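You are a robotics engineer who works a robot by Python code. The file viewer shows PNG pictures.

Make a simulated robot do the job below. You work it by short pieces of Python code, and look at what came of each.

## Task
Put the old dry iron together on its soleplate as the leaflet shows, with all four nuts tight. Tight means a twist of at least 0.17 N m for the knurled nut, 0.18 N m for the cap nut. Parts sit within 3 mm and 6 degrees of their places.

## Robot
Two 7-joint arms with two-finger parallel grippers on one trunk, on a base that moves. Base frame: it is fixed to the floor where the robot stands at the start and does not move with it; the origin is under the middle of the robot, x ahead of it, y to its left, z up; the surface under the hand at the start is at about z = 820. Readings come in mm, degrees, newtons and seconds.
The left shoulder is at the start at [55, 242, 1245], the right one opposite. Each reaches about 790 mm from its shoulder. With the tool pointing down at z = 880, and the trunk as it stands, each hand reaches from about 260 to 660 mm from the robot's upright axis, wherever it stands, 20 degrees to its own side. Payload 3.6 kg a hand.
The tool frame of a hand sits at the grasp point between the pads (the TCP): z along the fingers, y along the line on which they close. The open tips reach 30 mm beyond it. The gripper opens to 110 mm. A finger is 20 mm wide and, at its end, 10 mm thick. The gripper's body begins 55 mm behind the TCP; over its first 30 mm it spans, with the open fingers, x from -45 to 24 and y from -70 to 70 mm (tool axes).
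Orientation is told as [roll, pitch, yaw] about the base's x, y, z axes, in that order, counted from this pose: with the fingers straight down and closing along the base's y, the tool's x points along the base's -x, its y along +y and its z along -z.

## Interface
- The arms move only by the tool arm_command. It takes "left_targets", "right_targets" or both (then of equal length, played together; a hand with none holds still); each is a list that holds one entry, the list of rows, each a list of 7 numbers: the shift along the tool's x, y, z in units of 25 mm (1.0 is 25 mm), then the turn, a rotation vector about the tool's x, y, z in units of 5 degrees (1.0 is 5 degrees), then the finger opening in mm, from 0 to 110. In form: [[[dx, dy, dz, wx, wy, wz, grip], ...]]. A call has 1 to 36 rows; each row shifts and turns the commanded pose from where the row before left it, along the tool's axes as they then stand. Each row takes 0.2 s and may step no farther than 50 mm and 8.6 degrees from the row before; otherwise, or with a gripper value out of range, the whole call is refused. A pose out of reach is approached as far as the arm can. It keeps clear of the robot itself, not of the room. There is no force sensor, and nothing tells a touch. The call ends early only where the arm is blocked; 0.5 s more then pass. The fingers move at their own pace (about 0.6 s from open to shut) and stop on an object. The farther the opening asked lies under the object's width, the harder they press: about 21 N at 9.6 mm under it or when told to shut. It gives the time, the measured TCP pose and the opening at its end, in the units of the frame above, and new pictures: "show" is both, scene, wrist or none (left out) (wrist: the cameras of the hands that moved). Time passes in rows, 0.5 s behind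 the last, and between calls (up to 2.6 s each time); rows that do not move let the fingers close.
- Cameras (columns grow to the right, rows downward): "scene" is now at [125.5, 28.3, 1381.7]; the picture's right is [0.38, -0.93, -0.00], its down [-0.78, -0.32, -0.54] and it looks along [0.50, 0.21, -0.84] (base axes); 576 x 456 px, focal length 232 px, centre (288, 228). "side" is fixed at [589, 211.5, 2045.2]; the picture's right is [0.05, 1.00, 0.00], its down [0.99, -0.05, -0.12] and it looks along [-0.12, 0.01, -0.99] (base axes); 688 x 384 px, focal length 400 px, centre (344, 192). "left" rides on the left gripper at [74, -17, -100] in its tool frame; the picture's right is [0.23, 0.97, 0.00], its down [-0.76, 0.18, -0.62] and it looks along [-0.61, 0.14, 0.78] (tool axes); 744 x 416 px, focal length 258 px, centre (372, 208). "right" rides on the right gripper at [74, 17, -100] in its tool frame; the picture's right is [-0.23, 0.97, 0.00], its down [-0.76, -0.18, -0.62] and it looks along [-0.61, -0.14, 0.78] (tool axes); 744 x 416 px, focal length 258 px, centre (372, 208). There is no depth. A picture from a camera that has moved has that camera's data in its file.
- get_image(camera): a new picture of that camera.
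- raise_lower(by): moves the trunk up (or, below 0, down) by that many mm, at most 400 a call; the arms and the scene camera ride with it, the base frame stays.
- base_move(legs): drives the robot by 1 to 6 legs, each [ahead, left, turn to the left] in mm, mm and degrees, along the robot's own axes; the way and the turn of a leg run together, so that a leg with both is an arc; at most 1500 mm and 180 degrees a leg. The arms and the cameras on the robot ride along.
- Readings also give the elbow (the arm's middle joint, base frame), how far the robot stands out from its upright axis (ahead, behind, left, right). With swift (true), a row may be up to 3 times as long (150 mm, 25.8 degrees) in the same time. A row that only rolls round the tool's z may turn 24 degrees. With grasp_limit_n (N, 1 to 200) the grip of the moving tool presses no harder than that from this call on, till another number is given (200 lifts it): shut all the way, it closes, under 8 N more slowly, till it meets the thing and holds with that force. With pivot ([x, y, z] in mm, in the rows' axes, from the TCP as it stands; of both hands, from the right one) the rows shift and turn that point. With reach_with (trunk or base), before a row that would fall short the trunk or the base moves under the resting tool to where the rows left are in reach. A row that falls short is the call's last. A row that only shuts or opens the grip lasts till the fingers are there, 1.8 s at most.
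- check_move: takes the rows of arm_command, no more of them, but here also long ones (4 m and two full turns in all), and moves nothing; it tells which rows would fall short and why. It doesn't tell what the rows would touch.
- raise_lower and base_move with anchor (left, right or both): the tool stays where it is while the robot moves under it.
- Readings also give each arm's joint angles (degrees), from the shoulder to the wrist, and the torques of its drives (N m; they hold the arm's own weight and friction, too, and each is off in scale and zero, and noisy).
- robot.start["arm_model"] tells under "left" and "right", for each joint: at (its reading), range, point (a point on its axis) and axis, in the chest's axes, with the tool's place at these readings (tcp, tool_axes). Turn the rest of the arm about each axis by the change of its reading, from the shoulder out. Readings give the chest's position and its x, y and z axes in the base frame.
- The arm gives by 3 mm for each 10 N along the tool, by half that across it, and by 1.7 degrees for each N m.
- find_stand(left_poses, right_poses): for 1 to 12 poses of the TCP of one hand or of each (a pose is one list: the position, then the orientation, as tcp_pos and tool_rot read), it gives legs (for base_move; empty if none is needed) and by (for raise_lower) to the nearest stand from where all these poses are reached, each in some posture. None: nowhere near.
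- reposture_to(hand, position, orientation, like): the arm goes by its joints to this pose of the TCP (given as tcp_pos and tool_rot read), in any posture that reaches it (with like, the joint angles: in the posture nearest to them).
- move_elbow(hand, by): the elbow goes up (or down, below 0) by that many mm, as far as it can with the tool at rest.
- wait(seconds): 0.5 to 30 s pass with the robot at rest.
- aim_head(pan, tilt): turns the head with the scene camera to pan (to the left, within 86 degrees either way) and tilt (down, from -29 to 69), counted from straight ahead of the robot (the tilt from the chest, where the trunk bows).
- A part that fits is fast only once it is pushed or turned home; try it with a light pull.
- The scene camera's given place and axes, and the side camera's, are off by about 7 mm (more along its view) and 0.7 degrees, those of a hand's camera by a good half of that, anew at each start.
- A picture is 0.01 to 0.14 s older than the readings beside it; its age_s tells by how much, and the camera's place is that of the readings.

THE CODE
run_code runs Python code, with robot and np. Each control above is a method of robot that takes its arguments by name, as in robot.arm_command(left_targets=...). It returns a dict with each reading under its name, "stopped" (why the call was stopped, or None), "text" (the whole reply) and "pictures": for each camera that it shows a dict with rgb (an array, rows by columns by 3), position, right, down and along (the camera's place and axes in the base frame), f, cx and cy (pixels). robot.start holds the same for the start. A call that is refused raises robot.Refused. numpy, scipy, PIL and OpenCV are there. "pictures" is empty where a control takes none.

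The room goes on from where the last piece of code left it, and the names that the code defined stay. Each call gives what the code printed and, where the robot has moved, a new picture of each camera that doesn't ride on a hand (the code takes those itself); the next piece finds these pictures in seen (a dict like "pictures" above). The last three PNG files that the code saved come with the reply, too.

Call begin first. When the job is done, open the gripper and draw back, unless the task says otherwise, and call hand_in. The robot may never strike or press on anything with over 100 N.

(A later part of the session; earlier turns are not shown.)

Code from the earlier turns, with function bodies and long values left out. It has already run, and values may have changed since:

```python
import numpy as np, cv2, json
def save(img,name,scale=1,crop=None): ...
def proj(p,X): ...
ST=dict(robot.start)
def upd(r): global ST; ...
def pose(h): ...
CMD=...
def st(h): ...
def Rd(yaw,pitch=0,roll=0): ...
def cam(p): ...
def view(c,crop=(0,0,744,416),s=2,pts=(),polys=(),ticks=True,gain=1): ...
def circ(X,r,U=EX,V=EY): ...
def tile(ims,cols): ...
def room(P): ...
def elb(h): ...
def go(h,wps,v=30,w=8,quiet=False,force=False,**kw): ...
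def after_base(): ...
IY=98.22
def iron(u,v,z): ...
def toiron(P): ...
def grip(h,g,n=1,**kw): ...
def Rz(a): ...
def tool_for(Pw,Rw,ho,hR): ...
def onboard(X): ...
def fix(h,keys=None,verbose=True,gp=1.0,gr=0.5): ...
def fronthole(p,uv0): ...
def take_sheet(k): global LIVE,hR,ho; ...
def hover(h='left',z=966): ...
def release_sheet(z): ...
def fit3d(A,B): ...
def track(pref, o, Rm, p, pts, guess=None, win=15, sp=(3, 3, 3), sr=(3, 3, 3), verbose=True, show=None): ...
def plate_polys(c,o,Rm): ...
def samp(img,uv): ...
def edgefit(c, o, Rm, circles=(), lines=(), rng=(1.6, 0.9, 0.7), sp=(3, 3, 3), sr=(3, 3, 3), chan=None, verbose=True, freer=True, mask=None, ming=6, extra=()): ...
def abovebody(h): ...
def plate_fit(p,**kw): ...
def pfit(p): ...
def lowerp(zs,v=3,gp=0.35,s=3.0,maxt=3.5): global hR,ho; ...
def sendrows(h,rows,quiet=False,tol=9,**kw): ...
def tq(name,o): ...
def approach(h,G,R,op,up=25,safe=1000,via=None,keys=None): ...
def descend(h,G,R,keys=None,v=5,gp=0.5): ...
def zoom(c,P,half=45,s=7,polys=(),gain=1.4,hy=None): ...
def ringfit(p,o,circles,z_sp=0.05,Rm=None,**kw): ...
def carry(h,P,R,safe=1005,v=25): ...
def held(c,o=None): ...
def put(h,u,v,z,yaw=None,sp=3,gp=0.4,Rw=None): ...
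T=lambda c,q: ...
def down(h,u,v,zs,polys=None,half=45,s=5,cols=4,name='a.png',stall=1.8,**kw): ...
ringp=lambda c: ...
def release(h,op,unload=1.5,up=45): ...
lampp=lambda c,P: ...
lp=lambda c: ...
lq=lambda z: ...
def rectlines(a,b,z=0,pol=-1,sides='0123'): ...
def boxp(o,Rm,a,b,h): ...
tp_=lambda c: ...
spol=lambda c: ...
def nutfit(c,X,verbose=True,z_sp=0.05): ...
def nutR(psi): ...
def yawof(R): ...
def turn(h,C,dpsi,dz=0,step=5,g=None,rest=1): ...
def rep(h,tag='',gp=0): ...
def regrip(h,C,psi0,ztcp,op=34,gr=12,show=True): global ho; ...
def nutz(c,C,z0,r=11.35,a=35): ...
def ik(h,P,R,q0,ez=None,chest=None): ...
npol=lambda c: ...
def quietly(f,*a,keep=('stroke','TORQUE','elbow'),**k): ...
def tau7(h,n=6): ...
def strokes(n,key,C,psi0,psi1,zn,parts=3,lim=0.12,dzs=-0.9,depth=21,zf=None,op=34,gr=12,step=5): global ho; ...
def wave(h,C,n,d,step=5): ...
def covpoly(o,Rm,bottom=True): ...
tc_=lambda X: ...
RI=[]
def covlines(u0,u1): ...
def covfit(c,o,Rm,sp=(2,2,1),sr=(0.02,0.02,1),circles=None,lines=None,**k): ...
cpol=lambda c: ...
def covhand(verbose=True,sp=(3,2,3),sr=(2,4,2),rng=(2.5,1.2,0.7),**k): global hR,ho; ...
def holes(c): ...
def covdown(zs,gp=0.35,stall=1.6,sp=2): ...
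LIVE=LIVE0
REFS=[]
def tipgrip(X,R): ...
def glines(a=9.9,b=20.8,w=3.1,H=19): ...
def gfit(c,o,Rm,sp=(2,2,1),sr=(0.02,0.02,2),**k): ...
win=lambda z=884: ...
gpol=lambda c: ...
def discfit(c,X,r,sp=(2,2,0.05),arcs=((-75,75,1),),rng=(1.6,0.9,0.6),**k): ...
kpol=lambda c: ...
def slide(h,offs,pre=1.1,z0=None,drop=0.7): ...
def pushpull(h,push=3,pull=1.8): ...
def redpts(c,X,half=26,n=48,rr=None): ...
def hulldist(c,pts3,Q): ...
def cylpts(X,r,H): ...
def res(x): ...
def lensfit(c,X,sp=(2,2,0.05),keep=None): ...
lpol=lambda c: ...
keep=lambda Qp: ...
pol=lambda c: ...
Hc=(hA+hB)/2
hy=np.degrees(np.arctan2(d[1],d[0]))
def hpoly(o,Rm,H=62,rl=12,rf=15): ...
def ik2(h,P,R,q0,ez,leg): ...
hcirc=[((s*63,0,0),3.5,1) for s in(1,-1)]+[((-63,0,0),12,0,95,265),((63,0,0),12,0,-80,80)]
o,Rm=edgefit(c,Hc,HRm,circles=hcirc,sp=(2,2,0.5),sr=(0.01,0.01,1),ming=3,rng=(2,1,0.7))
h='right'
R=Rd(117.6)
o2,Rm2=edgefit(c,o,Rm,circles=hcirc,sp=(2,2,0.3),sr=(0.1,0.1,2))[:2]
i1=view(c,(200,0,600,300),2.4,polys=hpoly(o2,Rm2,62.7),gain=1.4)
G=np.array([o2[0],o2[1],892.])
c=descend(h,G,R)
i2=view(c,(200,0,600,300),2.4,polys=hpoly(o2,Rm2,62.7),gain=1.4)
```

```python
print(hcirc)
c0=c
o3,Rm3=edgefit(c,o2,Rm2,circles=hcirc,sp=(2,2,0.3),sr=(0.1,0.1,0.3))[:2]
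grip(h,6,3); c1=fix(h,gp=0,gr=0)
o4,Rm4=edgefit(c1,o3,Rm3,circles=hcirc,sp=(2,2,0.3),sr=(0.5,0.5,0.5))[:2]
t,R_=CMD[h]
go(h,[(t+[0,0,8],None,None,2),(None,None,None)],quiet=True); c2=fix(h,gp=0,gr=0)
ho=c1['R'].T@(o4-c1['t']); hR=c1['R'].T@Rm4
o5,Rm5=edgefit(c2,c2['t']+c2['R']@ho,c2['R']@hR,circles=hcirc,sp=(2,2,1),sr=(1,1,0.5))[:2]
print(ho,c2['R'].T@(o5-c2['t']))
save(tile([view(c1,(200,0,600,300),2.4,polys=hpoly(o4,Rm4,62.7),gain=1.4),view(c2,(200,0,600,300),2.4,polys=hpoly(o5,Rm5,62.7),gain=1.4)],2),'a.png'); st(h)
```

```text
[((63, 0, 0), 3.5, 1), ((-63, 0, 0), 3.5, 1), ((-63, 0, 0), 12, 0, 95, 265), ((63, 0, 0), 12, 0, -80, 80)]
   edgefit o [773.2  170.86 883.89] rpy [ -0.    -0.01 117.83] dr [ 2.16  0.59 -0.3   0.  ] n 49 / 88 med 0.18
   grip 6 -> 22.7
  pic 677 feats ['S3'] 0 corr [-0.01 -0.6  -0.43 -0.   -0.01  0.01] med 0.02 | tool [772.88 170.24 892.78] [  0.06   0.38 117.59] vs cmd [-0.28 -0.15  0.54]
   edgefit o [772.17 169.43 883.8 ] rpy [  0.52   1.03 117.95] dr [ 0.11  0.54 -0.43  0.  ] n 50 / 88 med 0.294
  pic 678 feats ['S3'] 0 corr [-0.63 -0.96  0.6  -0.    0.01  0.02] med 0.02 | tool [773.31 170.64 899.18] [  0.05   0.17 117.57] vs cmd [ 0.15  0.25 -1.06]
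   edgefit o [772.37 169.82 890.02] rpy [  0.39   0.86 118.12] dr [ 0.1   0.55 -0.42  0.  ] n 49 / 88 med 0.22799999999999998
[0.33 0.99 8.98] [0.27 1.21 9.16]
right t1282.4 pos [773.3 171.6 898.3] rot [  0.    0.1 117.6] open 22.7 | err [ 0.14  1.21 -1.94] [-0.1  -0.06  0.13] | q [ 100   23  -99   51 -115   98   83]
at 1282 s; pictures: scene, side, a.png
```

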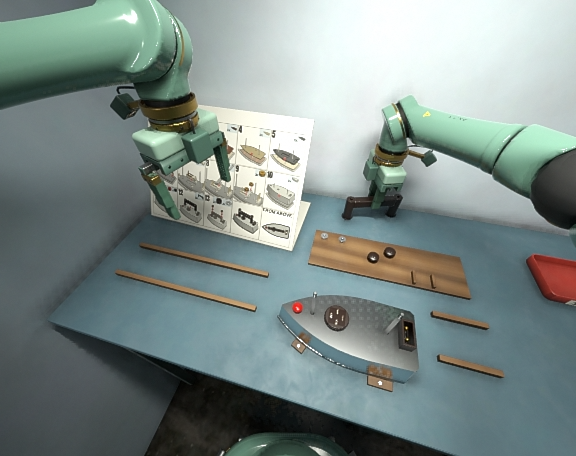

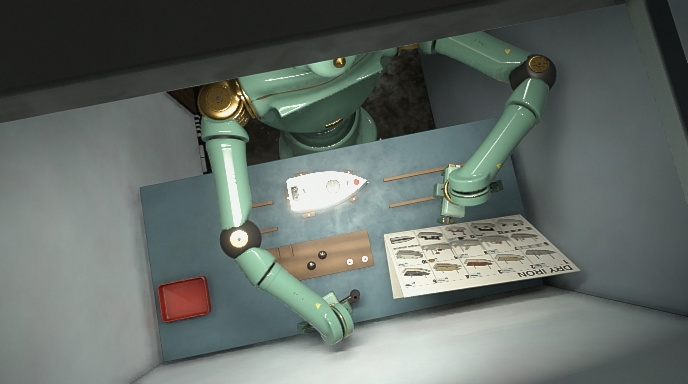

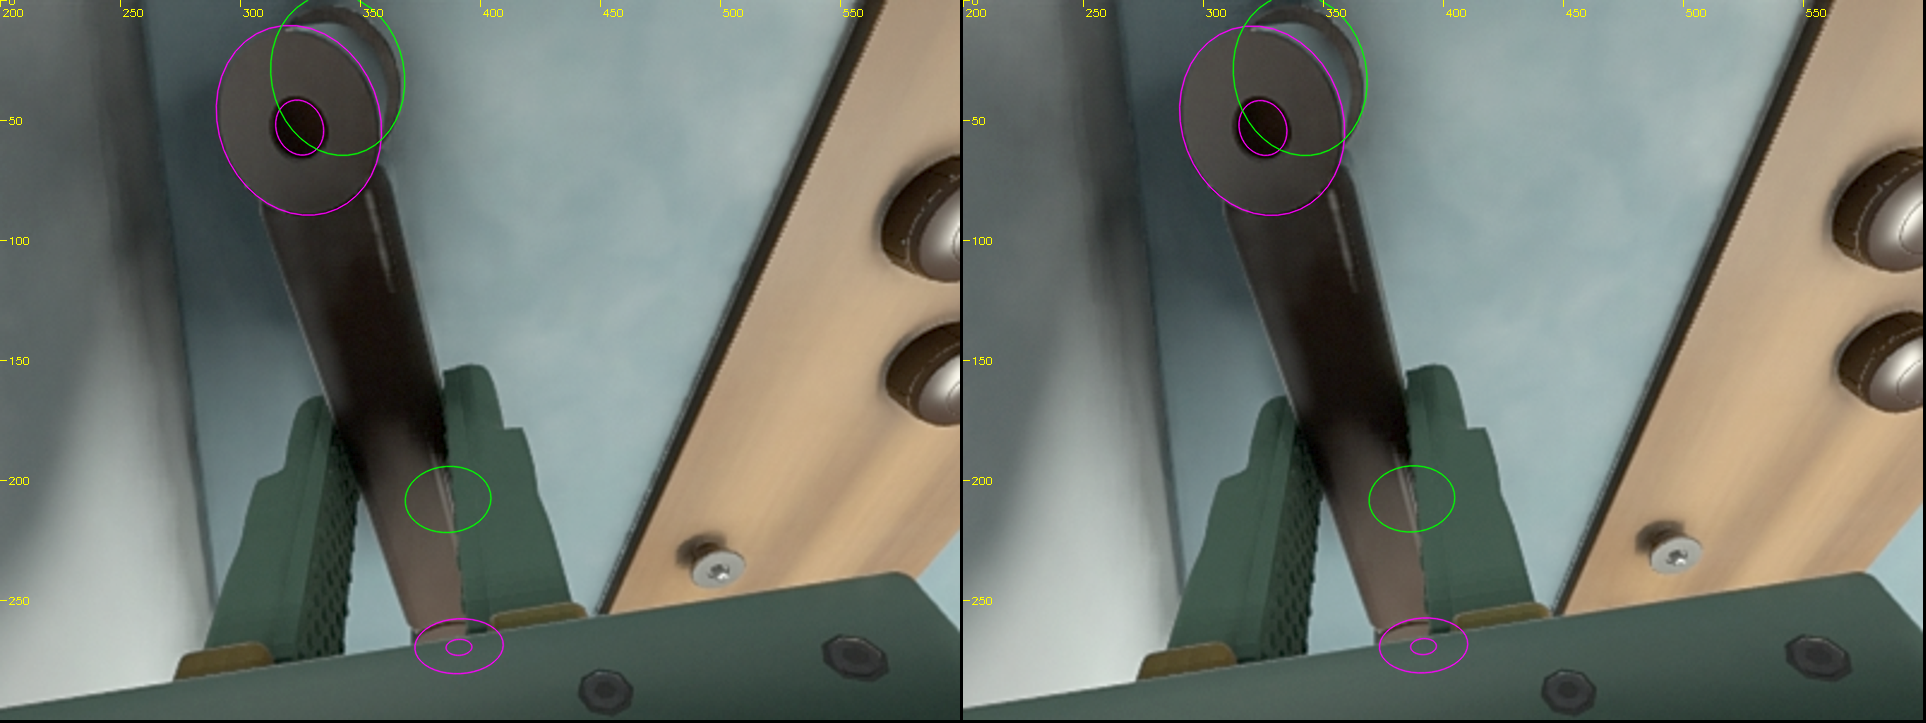

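```python
R=CMD[h][1]; t=CMD[h][0]
go(h,[(t+[0,0,35],None,None,8),([745,172,975],None,None,12),([680,175,1030],None,None,15),([650,175,1050],None,None,15),(None,None,None)],quiet=True)
c=fix(h,gp=0,gr=0); st(h); print(elb(h),elb('left'),ST['robot x, y, heading'],ST['stands out'])
bx,by,bh=ST['robot x, y, heading']
def afterleg(P,leg):
    B=np.array([bx,by,0]); d=Rz(bh+leg[2]/2)@np.array([leg[0],leg[1],0])
    return B+d+Rz(leg[2])@(np.array(P,float)-B)
leg=[-25,5,-15]
print(afterleg([bx,by,0],leg), afterleg(pose(h)[0],leg), room(afterleg(ST['right_elbow'],leg)) if 'right_elbow' in ST else [k for k in ST])
save(view(c,s=2,gain=1.3),'a.png')
```

```text
pic 679 feats ['S4'] 0 corr [-0.44 -1.68  0.2  -0.01  0.01  0.  ] med 0.03 | tool [ 650.79  175.14 1052.  ] [  0.07   0.14 117.62] vs cmd [0.79 0.14 2.  ]
right t1286.8 pos [ 651.2  176.4 1051.6] rot [  0.    0.1 117.6] open 22.7 | err [1.2 1.4 1.6] [-0.1  -0.06  0.13] | q [ 118   34  -96   89 -114  115  101] 
[ 539.06 -172.15 1213.6 ] [ 339.96  590.95 1209.3 ] [79.3, 129.9, 23.0] [600.0, 328.0, 459.0, 463.0]
[ 53.87 128.04   0.  ] [ 618.32   24.93 1051.6 ] [ 423.66 -274.91 1213.6 ]
at 1287 s; pictures: scene, side, a.png
```

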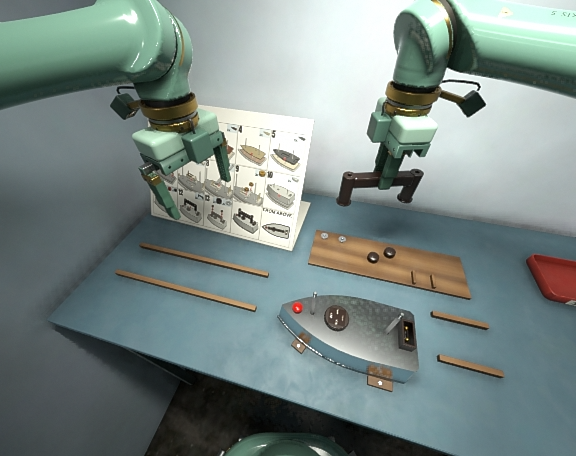

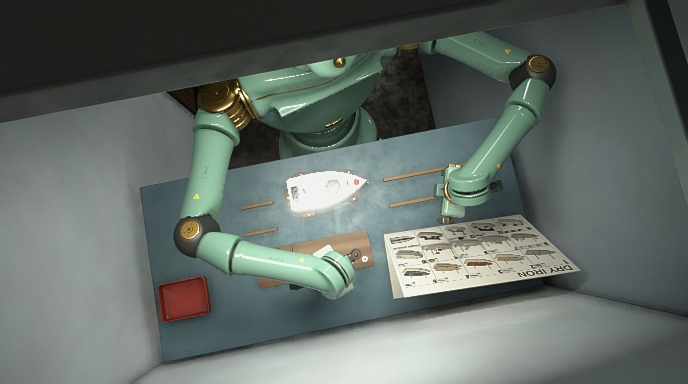

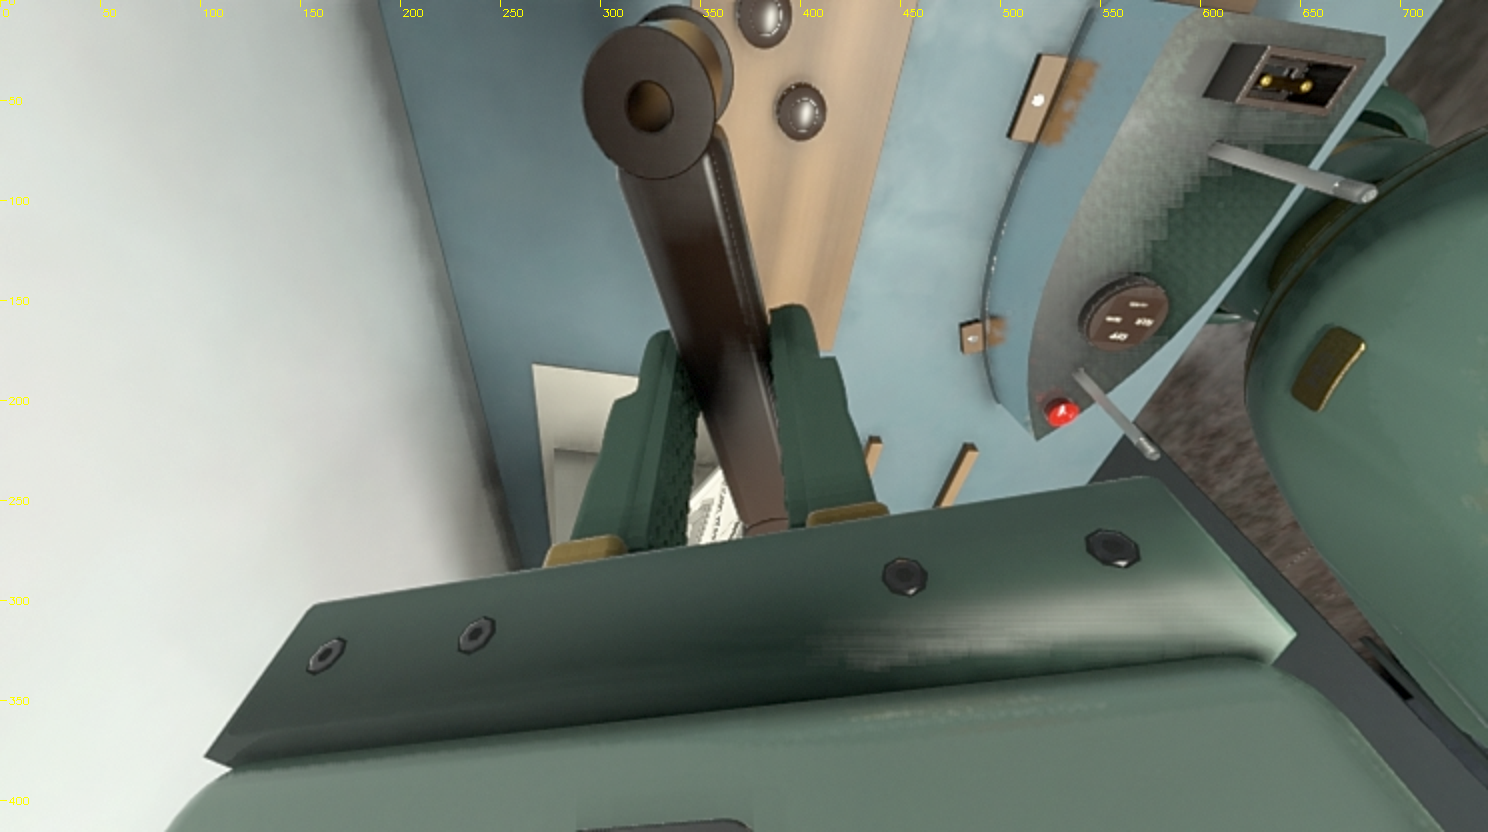

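```python
r=robot.base_move(legs=[[-25,7,-15]],anchor='left'); upd(r); after_base()
print(iron(21,0,1040))
c=fix(h,gp=0,gr=0)
save(view(c,s=2,gain=1.3),'a.png')
```

```text
left t1289.4 pos [ 486.7  463.4 1046.8] rot [  0.1  -0.4 -99.7] open 109.8 | err [0. 0. 0.] [0. 0. 0.] | q [ 120   56  -96  108  144 -118  -15] 
[ 351.63  603.21 1200.5 ]
right t1289.4 pos [ 617.7   28.5 1051.1] rot [  0.1   0.2 102.8] open 22.7 | err [0. 0. 0.] [0. 0. 0.] | q [ 118   34  -96   89 -114  115  101] 
[ 424.4  -275.14 1217.6 ]
[56.2, 129.0, 8.4] [600.0, 318.0, 550.0, 463.0] [124.9, 138.6, 1142.3] None
[ 429.85  159.13 1040.  ]
  pic 680 feats ['S1', 'S4'] 0 corr [-0.14 -0.48 -0.27 -0.01  0.   -0.  ] med 0.07 | tool [ 617.1    28.04 1050.92] [  0.11   0.24 102.75] vs cmd [-0.6  -0.46 -0.18]
at 1289 s; pictures: scene, side, a.png
```

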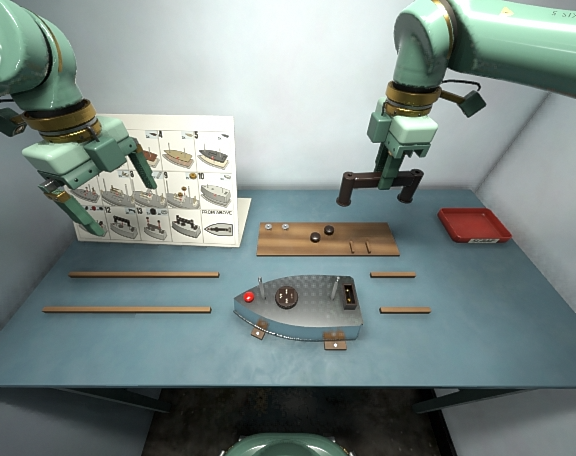

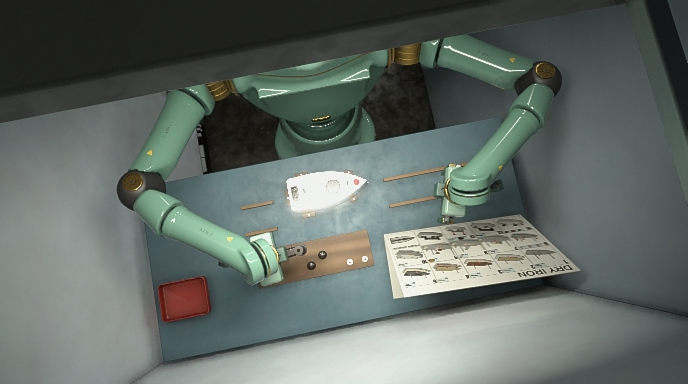

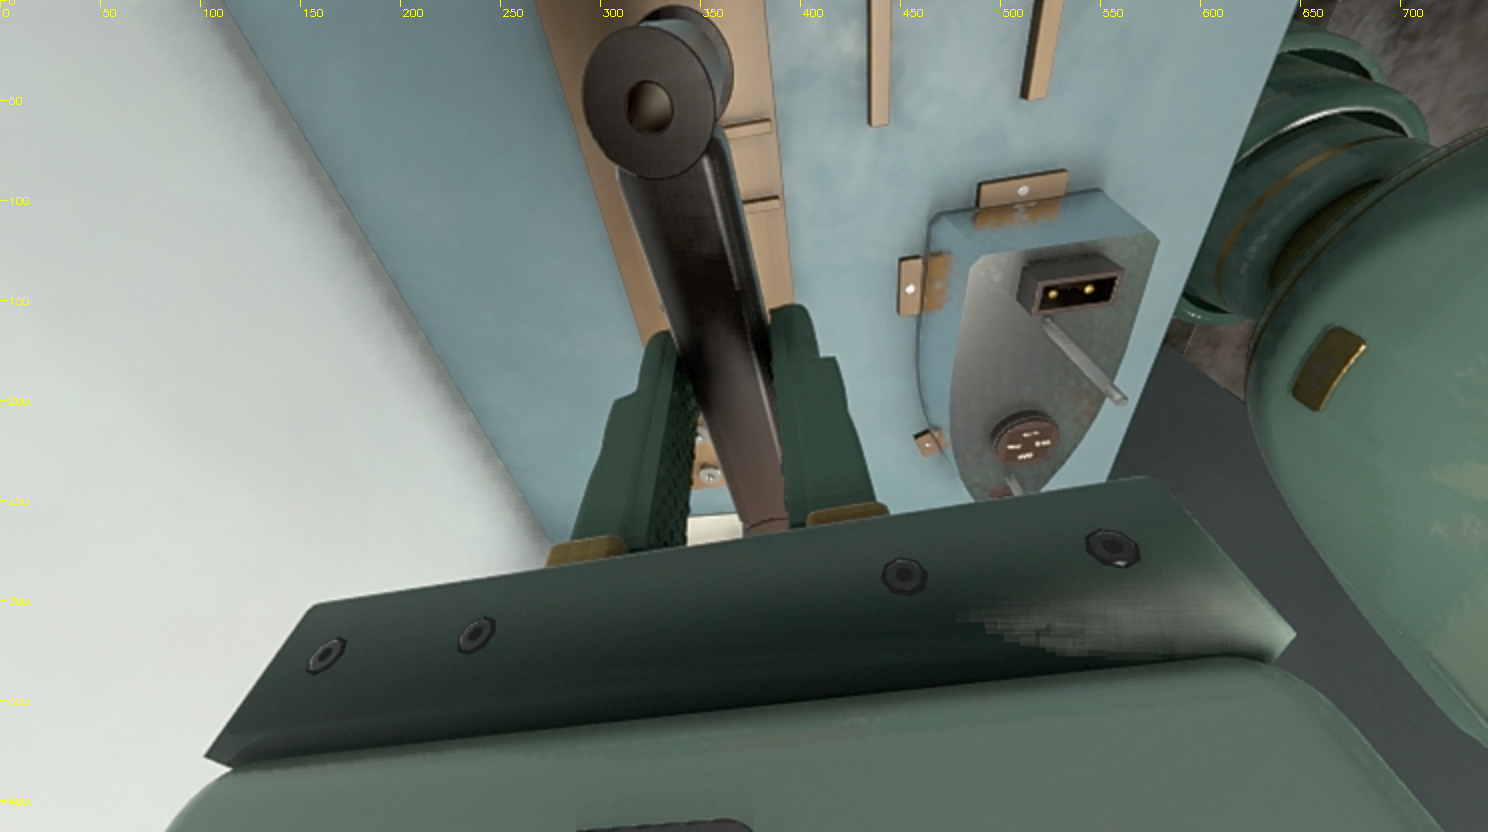

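```python
cs=[cam(i) for i in (675,676,677,678,680)]
ims=[view(c_,(280,0,380,100),4,gain=1.8) for c_ in cs]
ims2=[view(c_,(350,225,420,295),5.71,gain=1.8) for c_ in cs]
save(tile(ims+ims2,5),'a.png',scale=0.98)
```

```text
at 1289 s; pictures: a.png
```

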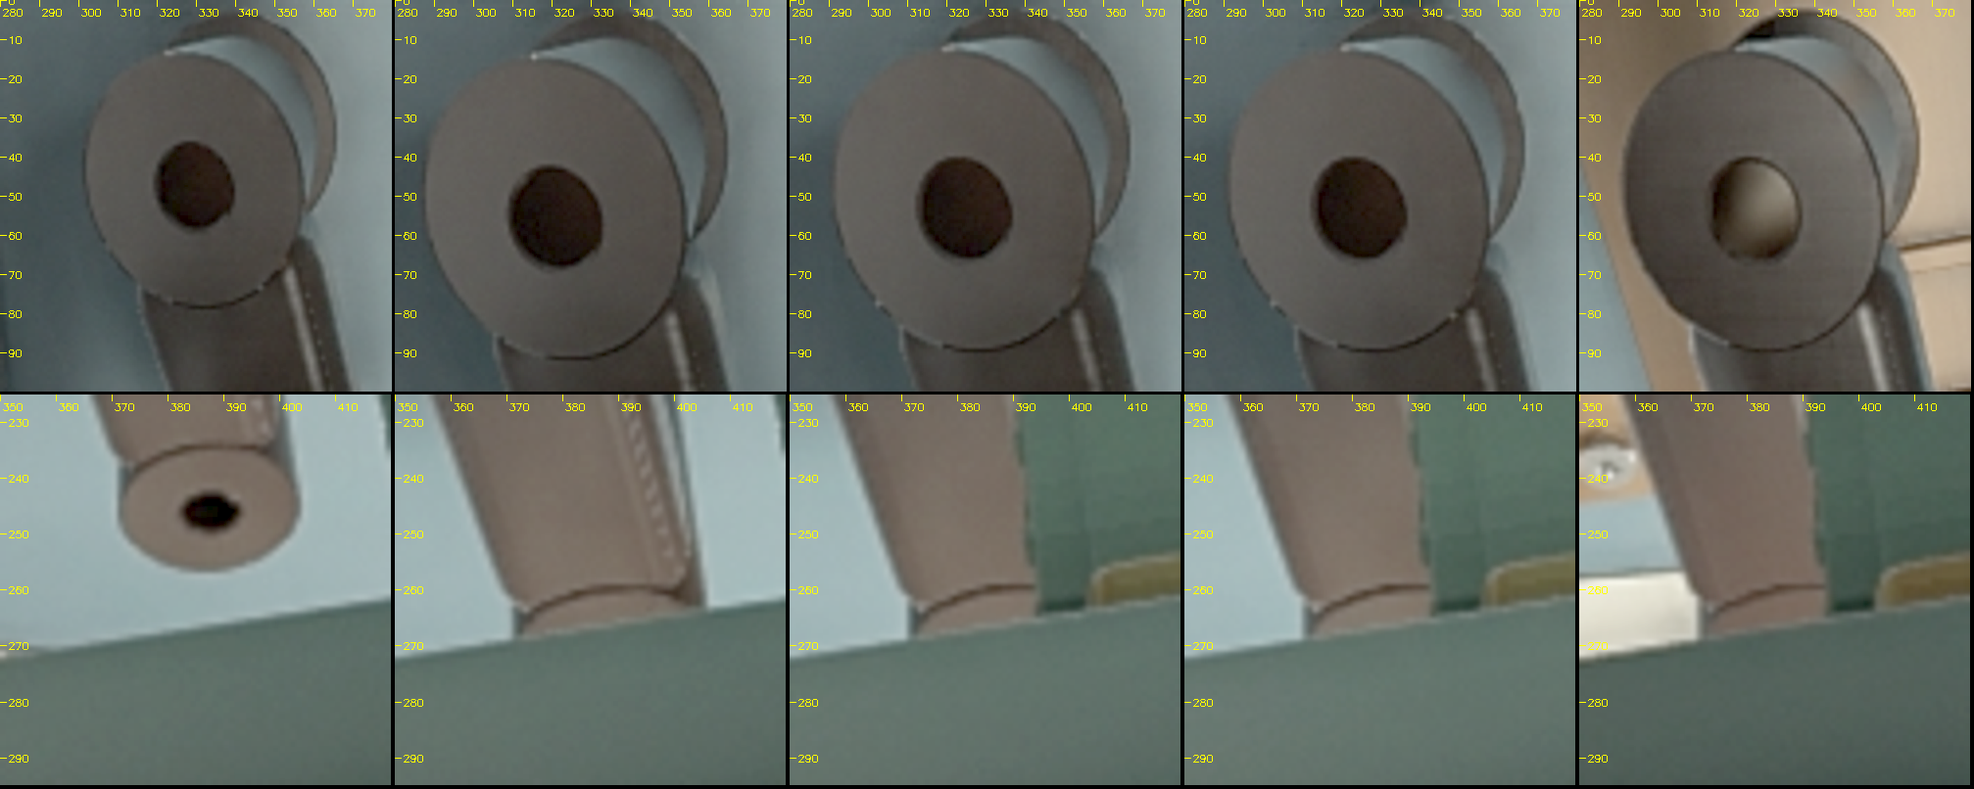

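```python
hc2=[((-63,0,0),4.05,1),((-63,0,0),11.7,0,95,265),((-63,0,0),11.7,0,-60,60),((63,0,0),11.7,0,135,215)]
res={}
for i in (675,676,677):
    c_=cam(i); a,b=edgefit(c_,o2,Rm2,circles=hc2,sp=(2,2,0.3),sr=(0.02,0.02,2),freer=False,ming=4); res[i]=(a,b)
    print(i,'ho',c_['R'].T@(a-c_['t']),'yaw diff',np.degrees(np.arctan2(b[1,0],b[0,0]))-yawof(c_['R']))
    # flange check
    a2,b2=edgefit(c_,a,b,circles=[((-63,0,-59.5),15,1,120,260)],sp=(2,2,0.01),sr=(0.01,0.01,0.01),freer=False,ming=4,verbose=False); print('   flange offset',b.T@(a2-a))
c_=cam(677); a,b=res[677]; ho=c_['R'].T@(a-c_['t']); hR=c_['R'].T@b
c_=cam(680); a=c_['t']+c_['R']@ho; b=c_['R']@hR
def hpoly2(a,b):
    out=[]
    for s in (1,-1):
        A=a+b@np.array([s*63,0,0]); out+=[circ(A,11.7,b[:,0],b[:,1]),circ(A,4.05,b[:,0],b[:,1]),(circ(A-59.5*b[:,2],15,b[:,0],b[:,1]),(0,255,0))]
    return out
save(tile([view(c_,(280,0,380,100),6,polys=hpoly2(a,b),gain=1.6),view(c_,(340,200,440,300),6,polys=hpoly2(a,b),gain=1.6),view(cam(675),(280,0,380,100),6,polys=hpoly2(*res[675]),gain=1.6)],3),'a.png')
print(ho,hR)
```

```text
edgefit o [773.18 169.94 884.31] rpy [ -0.    -0.01 117.63] dr [ 0. -0.  0.  0.] n 84 / 84 med 0.219
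675 ho [-0.29 -0.2  31.  ] yaw diff 0.503297041422627
   flange offset [ 0.62  0.12 -0.  ]
   edgefit o [773.96 171.34 883.24] rpy [ -0.     0.   117.13] dr [0. 0. 0. 0.] n 83 / 84 med 0.243
676 ho [-0.14 -1.08  9.25] yaw diff -0.03336057911793944
   flange offset [0.71 0.24 0.  ]
   edgefit o [773.52 170.31 883.61] rpy [ -0.    -0.   116.72] dr [0.   0.   0.01 0.  ] n 83 / 84 med 0.264
677 ho [ 0.17 -0.61  9.17] yaw diff -0.8738730601931621
   flange offset [ 0.67 -0.24 -0.  ]
[ 0.17 -0.61  9.17] [[-1.   -0.02  0.01]
 [-0.02  1.    0.  ]
 [-0.01  0.   -1.  ]]
at 1289 s; pictures: a.png
```

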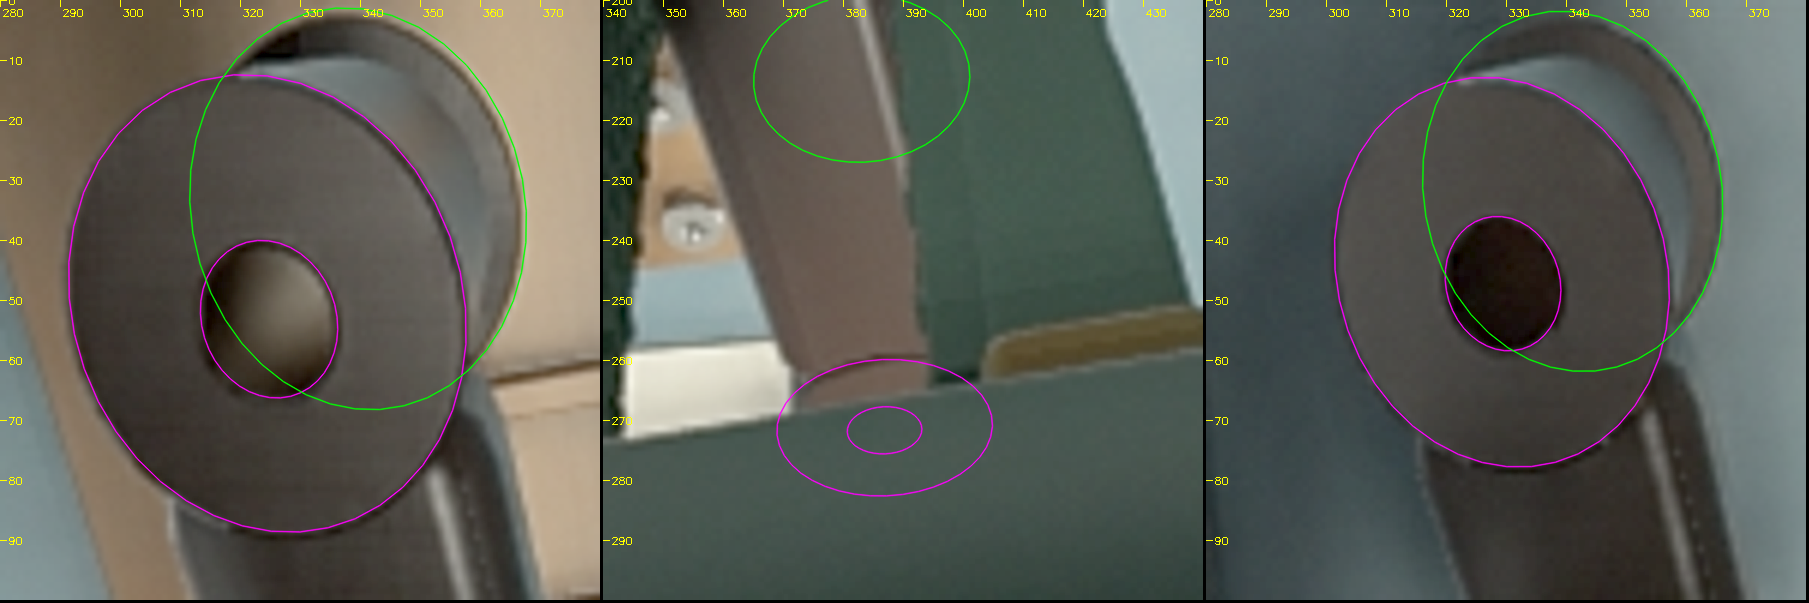

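```python
for i in (675,676,677):
    c_=cam(i);a,b=res[i]; near=c_['R'].T@(a+b@np.array([-63,0,0])-c_['t']); print(i,'near',near)
def edgecol(i,rows,c0,c1):
    im=cam(i)['rgb'].astype(float)[...,2]; out=[]
    for r_ in rows:
        g=np.gradient(im[r_,c0:c1]); k=g.argmin(); w=-np.minimum(g[max(k-2,0):k+3],0); out.append(round(c0+float((np.arange(max(k-2,0),k+3)[:len(w)]*w).sum()/w.sum()),2))
    return out
print(edgecol(675,range(240,248),365,378)); print(edgecol(676,range(263,268),365,378)); print(edgecol(677,range(263,268),365,378)); print(edgecol(680,range(263,268),365,378))
# predicted left outline for the well-fitted pose of 675
def leftsil(c_,a,b,rows):
    out=[]
    for r_ in rows:
        best=1e9
        for z in np.arange(0,-12,-0.1):
            uv=proj(c_,circ(a+b@np.array([63,0,z]),11.7,b[:,0],b[:,1])); uv=np.array(uv)
            for k in range(len(uv)-1):
                if (uv[k,1]-r_)*(uv[k+1,1]-r_)<0: best=min(best,uv[k,0]+(uv[k+1,0]-uv[k,0])*(r_-uv[k,1])/(uv[k+1,1]-uv[k,1]))
        out.append(round(best,2))
    return out
print('pred 675',leftsil(cam(675),o2,Rm2,[241,245]))
for i in (676,677):
  c_=cam(i);a,b=res[i]; N_=a+b@np.array([-63,0,0])
  for dy in (-0.5,0,0.5):
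    b_=Rz(yawof(c_['R'])+dy); a_=N_+b_@np.array([63,0,0]); print(i,dy,leftsil(c_,a_,b_,[265]),c_['R'].T@(a_-c_['t']))
```

```text
675 near [62.71 -0.75 30.9 ]
676 near [62.86 -1.04  9.19]
677 near [63.17  0.35  9.59]
[370.85, 370.76, 370.65, 370.58, 370.63, 370.61, 370.62, 370.73]
[370.28, 370.74, 370.78, 370.69, 370.55]
[370.57, 370.91, 370.89, 370.8, 370.73]
[370.75, 370.94, 370.94, 370.86, 370.85]
pred 675 [np.float64(371.43), np.float64(371.47)]
676 -0.5 [np.float64(368.31)] [-0.14 -1.59  9.25]
676 0 [np.float64(369.91)] [-0.14 -1.04  9.25]
676 0.5 [np.float64(371.52)] [-0.14 -0.49  9.25]
677 -0.5 [np.float64(370.23)] [ 0.17 -0.2   9.17]
677 0 [np.float64(371.84)] [0.17 0.35 9.17]
677 0.5 [np.float64(373.45)] [0.17 0.9  9.17]
at 1289 s; pictures: none, as the robot has not moved
```

```python
c_=cam(677); b_=Rz(yawof(c_['R'])-0.05); hR=c_['R'].T@b_; ho=np.array([0.17,0.3,9.17])
REFS=[(RI,onboard,836)]
P1,R1=tool_for(iron(21,0,1037),Rz(IY),ho,hR)
go(h,[([540,90,1052],None,None,20),([P1[0],P1[1],1052],R1,None,20),(P1,R1,None,5),(None,None,None)],quiet=True)
c=fix(h,gp=1,gr=0.7); st(h)
def hp(c):
    a=c['t']+c['R']@ho; b=c['R']@hR
    return hpoly2(a,b)+[(circ(iron(u,0,958.5),2.9),(255,255,0)) for u in(84,-42)]+[(circ(iron(u,0,884),2.9),(0,255,255)) for u in(84,-42)]
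save(view(c,s=2,polys=hp(c),gain=1.3),'a.png')
```

```text
pic 681 feats [] 19 corr [-0.44 -0.82 -1.14 -0.01  0.02 -0.01] med 0.08 | tool [ 429.02  158.35 1046.5 ] [ 0.    0.19 97.96] vs cmd [-1.1  -1.05  0.33]
right t1292.8 pos [ 429.2  158.7 1048. ] rot [ 0.   0.2 98. ] open 22.7 | err [0.18 0.35 1.5 ] [ 0.05 -0.01 -0.06] | q [ 113   18  -83  115 -114  117  149]
at 1293 s; pictures: scene, side, a.png
```

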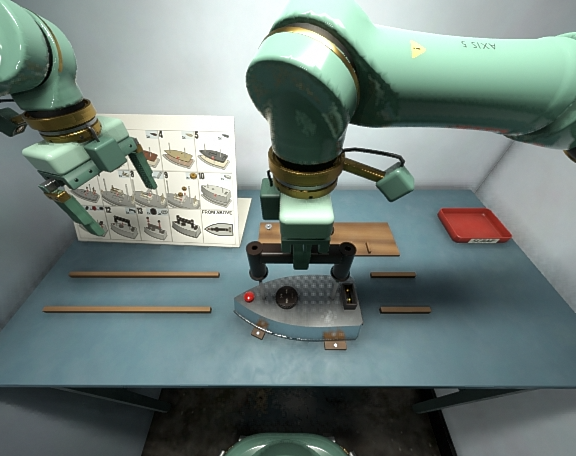

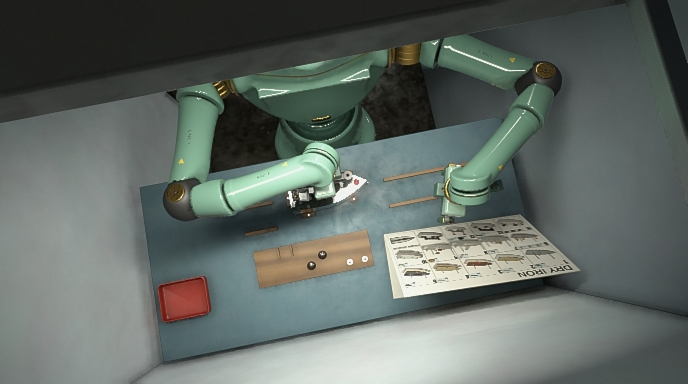

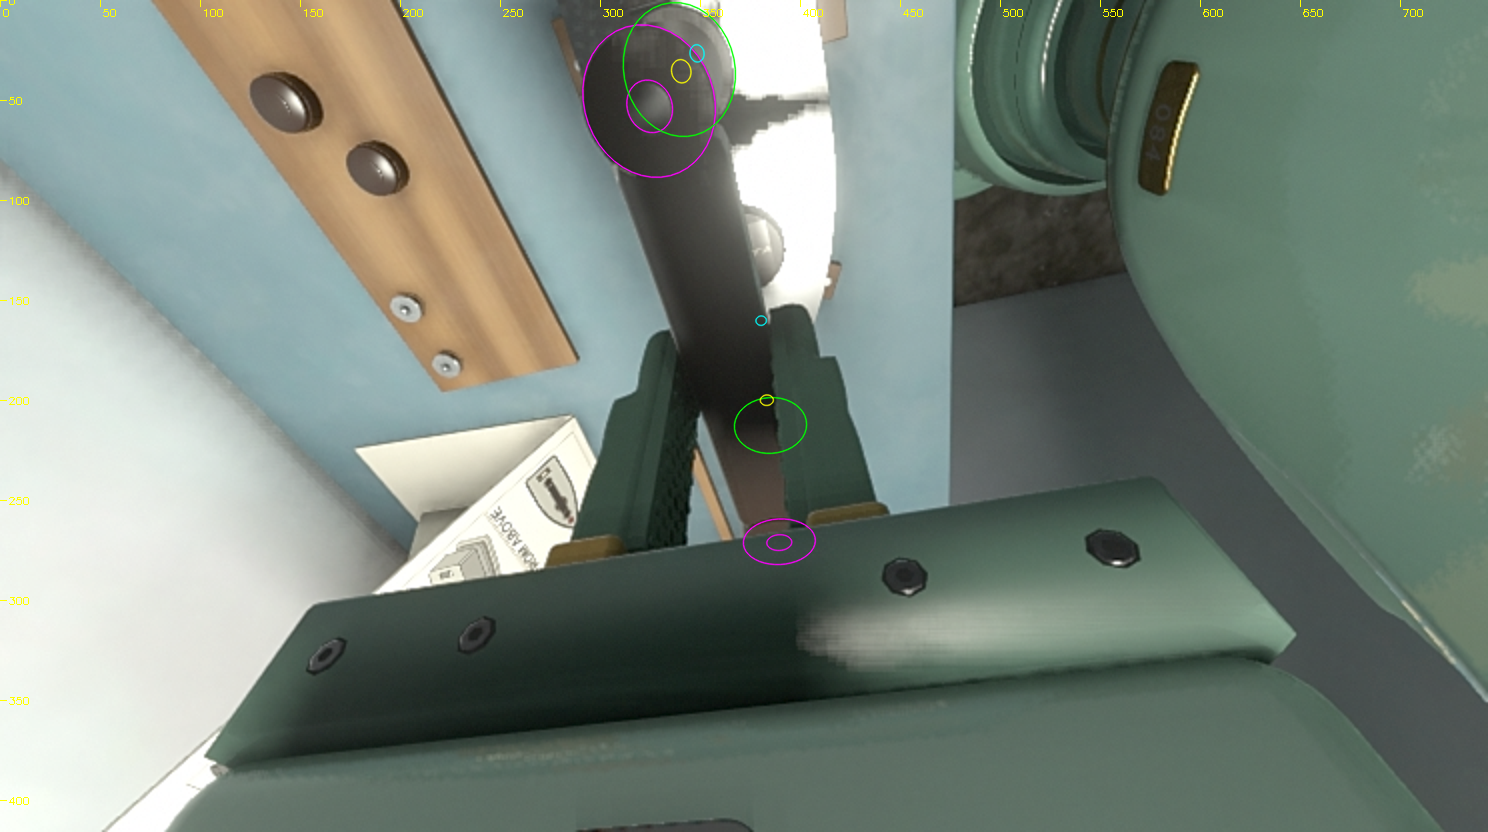

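```python
ims=[]
for z in (1030,1024,1023,1020,1017,1013,1008):
    c=put(h,21,0,z,gp=0.6 if z>1021 else 0.3)
    b=c['R']@hR; print('     yaw',np.degrees(np.arctan2(b[1,0],b[0,0]))-IY,'feet',[toiron(c['t']+c['R']@ho+b@np.array([s*63,0,-62.7])) for s in(1,-1)])
    ims.append(view(c,(280,0,420,280),2,polys=hp(c)[:6],gain=1.5))
    if held(c)[2]-z>1.8 and z<1022: print('STALL');break
save(tile(ims,7),'a.png')
```

```text
put 1030 682 part at [  21.36   -0.72 1029.09] e [ 0.68  0.44 -0.91] open 22.7 tau [13.78  8.03 -1.45]
     yaw 0.19540014441110998 feet [array([ 84.54,  -0.44, 966.57]), array([-41.46,  -0.87, 966.21])]
  put 1024 683 part at [  20.59   -0.23 1023.91] e [ 0.3  -0.39 -0.09] open 22.7 tau [13.55  8.19 -1.45]
     yaw 0.22557216092249632 feet [array([ 83.71,   0.09, 961.34]), array([-42.29,  -0.41, 961.09])]
  put 1023 684 part at [  20.78    0.21 1023.33] e [-0.16 -0.19  0.33] open 22.7 tau [14.36  8.16 -1.62]
     yaw 0.22042713151287785 feet [array([ 83.37,   0.62, 960.23]), array([-42.62,   0.14, 961.04])]
  put 1020 685 part at [  21.16   -0.42 1019.19] e [ 0.41  0.29 -0.82] open 22.7 tau [13.97  7.97 -1.53]
     yaw 0.22394068923749444 feet [array([ 83.75,  -0.01, 956.07]), array([-42.25,  -0.5 , 956.9 ])]
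  put 1017 686 part at [  21.21    0.21 1016.64] e [-0.21  0.15 -0.36] open 22.7 tau [13.97  8.06 -1.4 ]
     yaw -0.32777023013949247 feet [array([ 84.4 ,  -0.01, 954.14]), array([-41.59,   0.71, 953.74])]
  put 1013 687 part at [  21.     -0.08 1014.02] e [ 0.11 -0.02  1.02] open 22.7 tau [13.62  8.14 -1.58]
     yaw -0.3197430980621192 feet [array([ 84.25,  -0.28, 951.57]), array([-41.74,   0.42, 951.07])]
  put 1008 688 part at [  21.09    0.75 1007.1 ] e [-0.82 -0.05 -0.9 ] open 22.7 tau [13.64  8.38 -1.32]
     yaw 0.12109482779551684 feet [array([ 84.2 ,   0.45, 944.51]), array([-41.8 ,   0.19, 944.29])]
at 1298 s; pictures: scene, side, a.png
```

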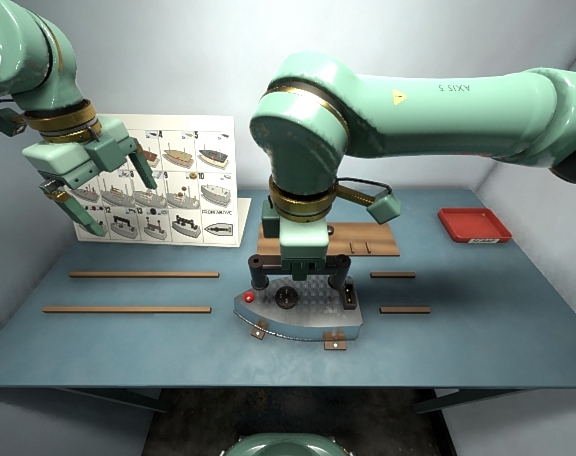

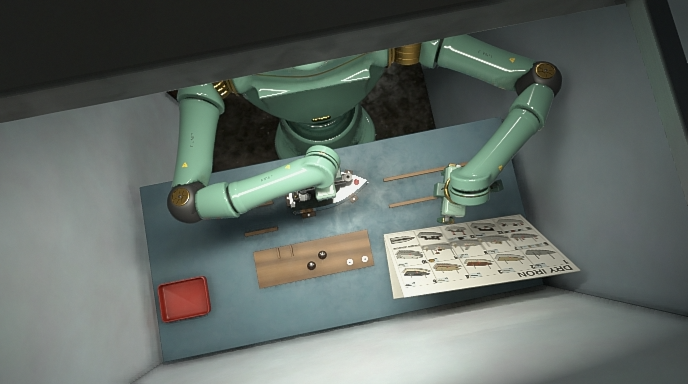

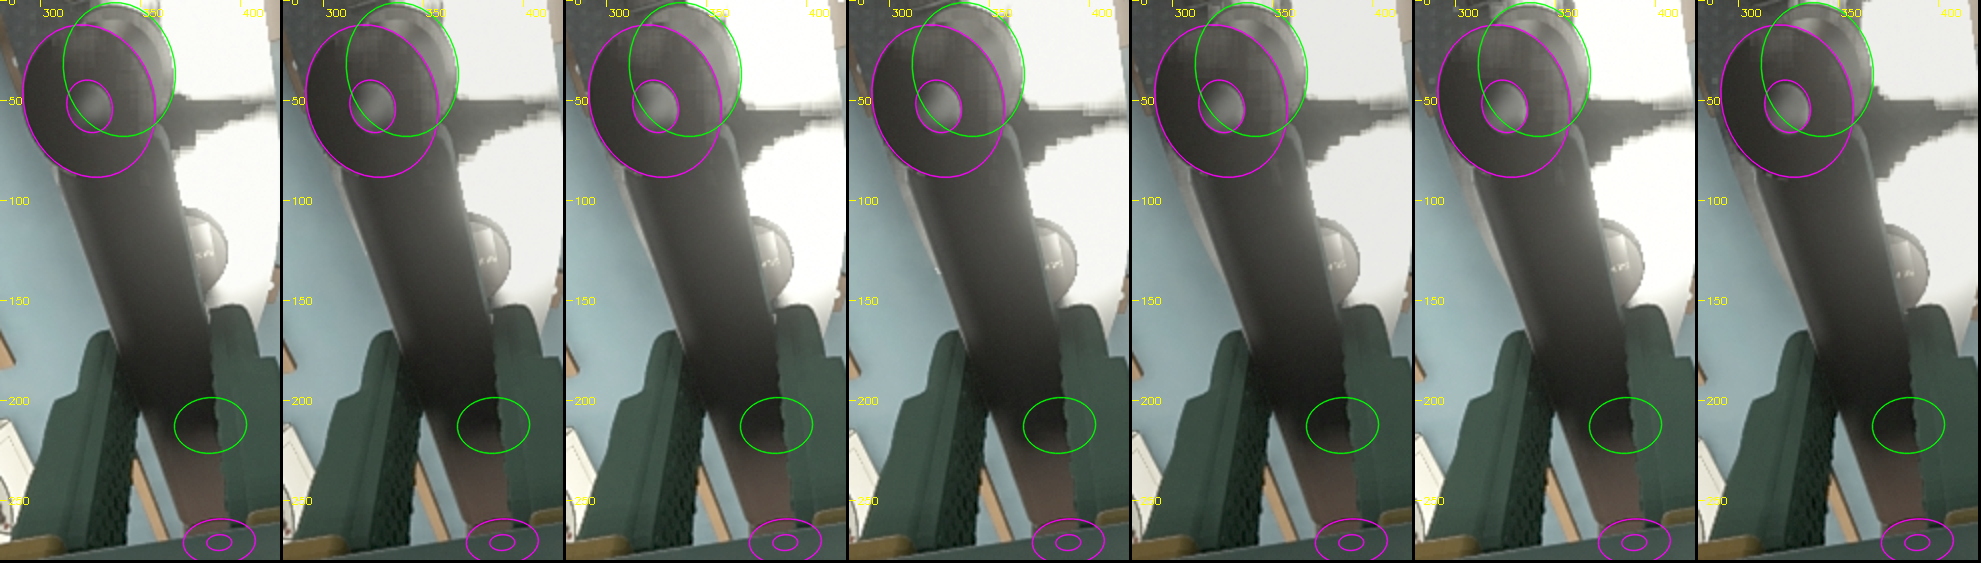

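```python
ims=[]
for z in (1003,997,990,982,974,966,959,953,949,946,944.5):
    c=put(h,21,0,z,gp=0.3)
    if z in (1003,990,974,959,949,946,944.5): ims.append(view(c,(280,0,420,280),2,polys=hp(c)[:6],gain=1.5))
    if held(c)[2]-z>1.8: print('STALL');break
save(tile(ims,len(ims)),'a.png')
```

```text
put 1003 689 part at [  21.6     0.35 1003.43] e [-0.4   0.54  0.43] open 22.7 tau [13.65  7.85 -1.41]
  put 997 690 part at [ 20.28  -0.33 996.61] e [ 0.46 -0.67 -0.39] open 22.7 tau [13.88  8.18 -0.95]
  put 990 691 part at [ 20.94  -0.02 990.81] e [-0.02 -0.08  0.81] open 22.7 tau [14.58  8.16 -1.15]
  put 982 692 part at [ 20.34  -0.26 982.88] e [ 0.33 -0.63  0.88] open 22.7 tau [13.96  8.13 -1.01]
  put 974 693 part at [ 20.92  -0.01 973.91] e [-0.01 -0.08 -0.08] open 22.7 tau [13.62  7.71 -0.62]
  put 966 694 part at [ 20.91  -0.48 965.42] e [ 0.49 -0.02 -0.58] open 22.7 tau [14.33  8.49 -0.78]
  put 959 695 part at [ 21.15  -0.12 959.51] e [0.1  0.17 0.51] open 22.7 tau [13.94  8.23 -0.42]
  put 953 696 part at [ 21.2    0.24 952.95] e [-0.26  0.17 -0.05] open 22.7 tau [14.45  8.27 -0.56]
  put 949 697 part at [ 21.35   0.21 949.14] e [-0.26  0.32  0.14] open 22.7 tau [13.91  8.32 -0.64]
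  put 946 698 part at [ 20.55   0.92 947.3 ] e [-0.85 -0.63  1.3 ] open 22.7 tau [12.67  6.95 -0.46]
  put 944.5 699 part at [ 20.82   0.41 947.43] e [-0.35 -0.27  2.93] open 22.7 tau [10.88  4.84 -0.76]
STALL
at 1308 s; pictures: scene, side, a.png
```

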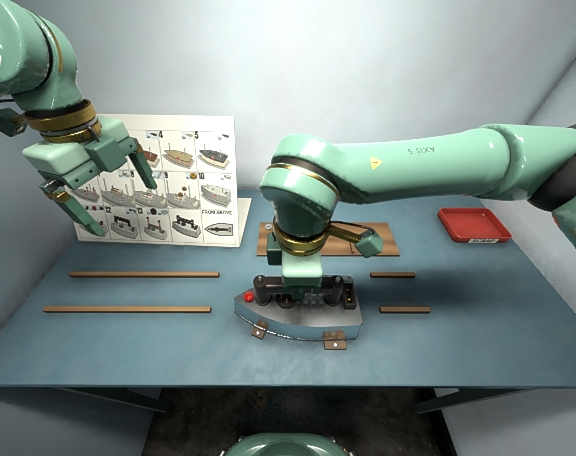

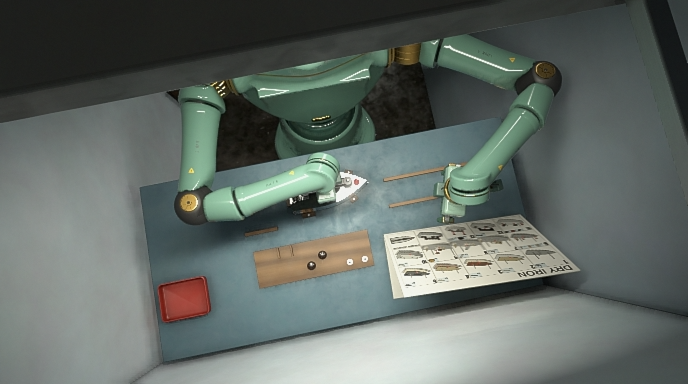

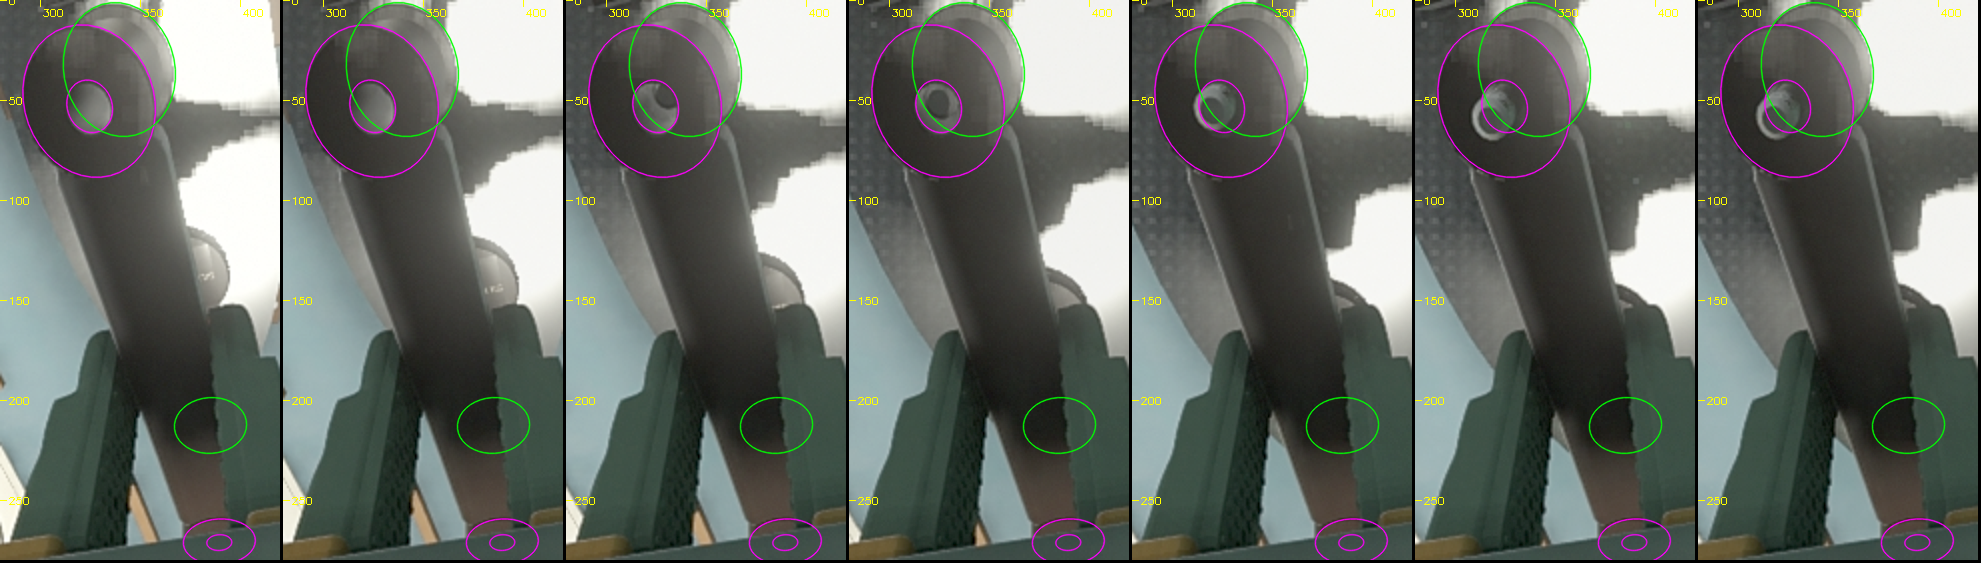

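```python
c=release(h,44,unload=2.2,up=45)
oh,Rh=edgefit(c,iron(21,0,947),Rz(IY),circles=[((-63,0,0),11.7,0,95,265),((63,0,0),11.7,0,-80,80),((-63,0,0),11.7,0,-60,60),((63,0,0),11.7,0,135,215)],sp=(1,1,1),sr=(0.5,0.5,1),ming=4,freer=False)
print(toiron(oh))
pl=hpoly2(oh,Rh)+[(circ(iron(u,0,958.5),2.9),(255,255,0)) for u in(84,-42)]
save(view(c,s=2,gain=1.3),'a.png')
save(tile([zoom(c,iron(-42,0,950),50,6,polys=pl),zoom(c,iron(84,0,950),25,12,polys=pl),zoom(c,iron(84,0,950),25,12)],3),'b.png')
```

```text
grip 44 -> 43.6
   edgefit o [430.13 159.09 948.14] rpy [ 0.11  0.02 98.32] dr [-0. -0. -0. -0.] n 78 / 80 med 0.27
[ 20.91  -0.27 948.14]
at 1311 s; pictures: scene, side, a.png, b.png
```

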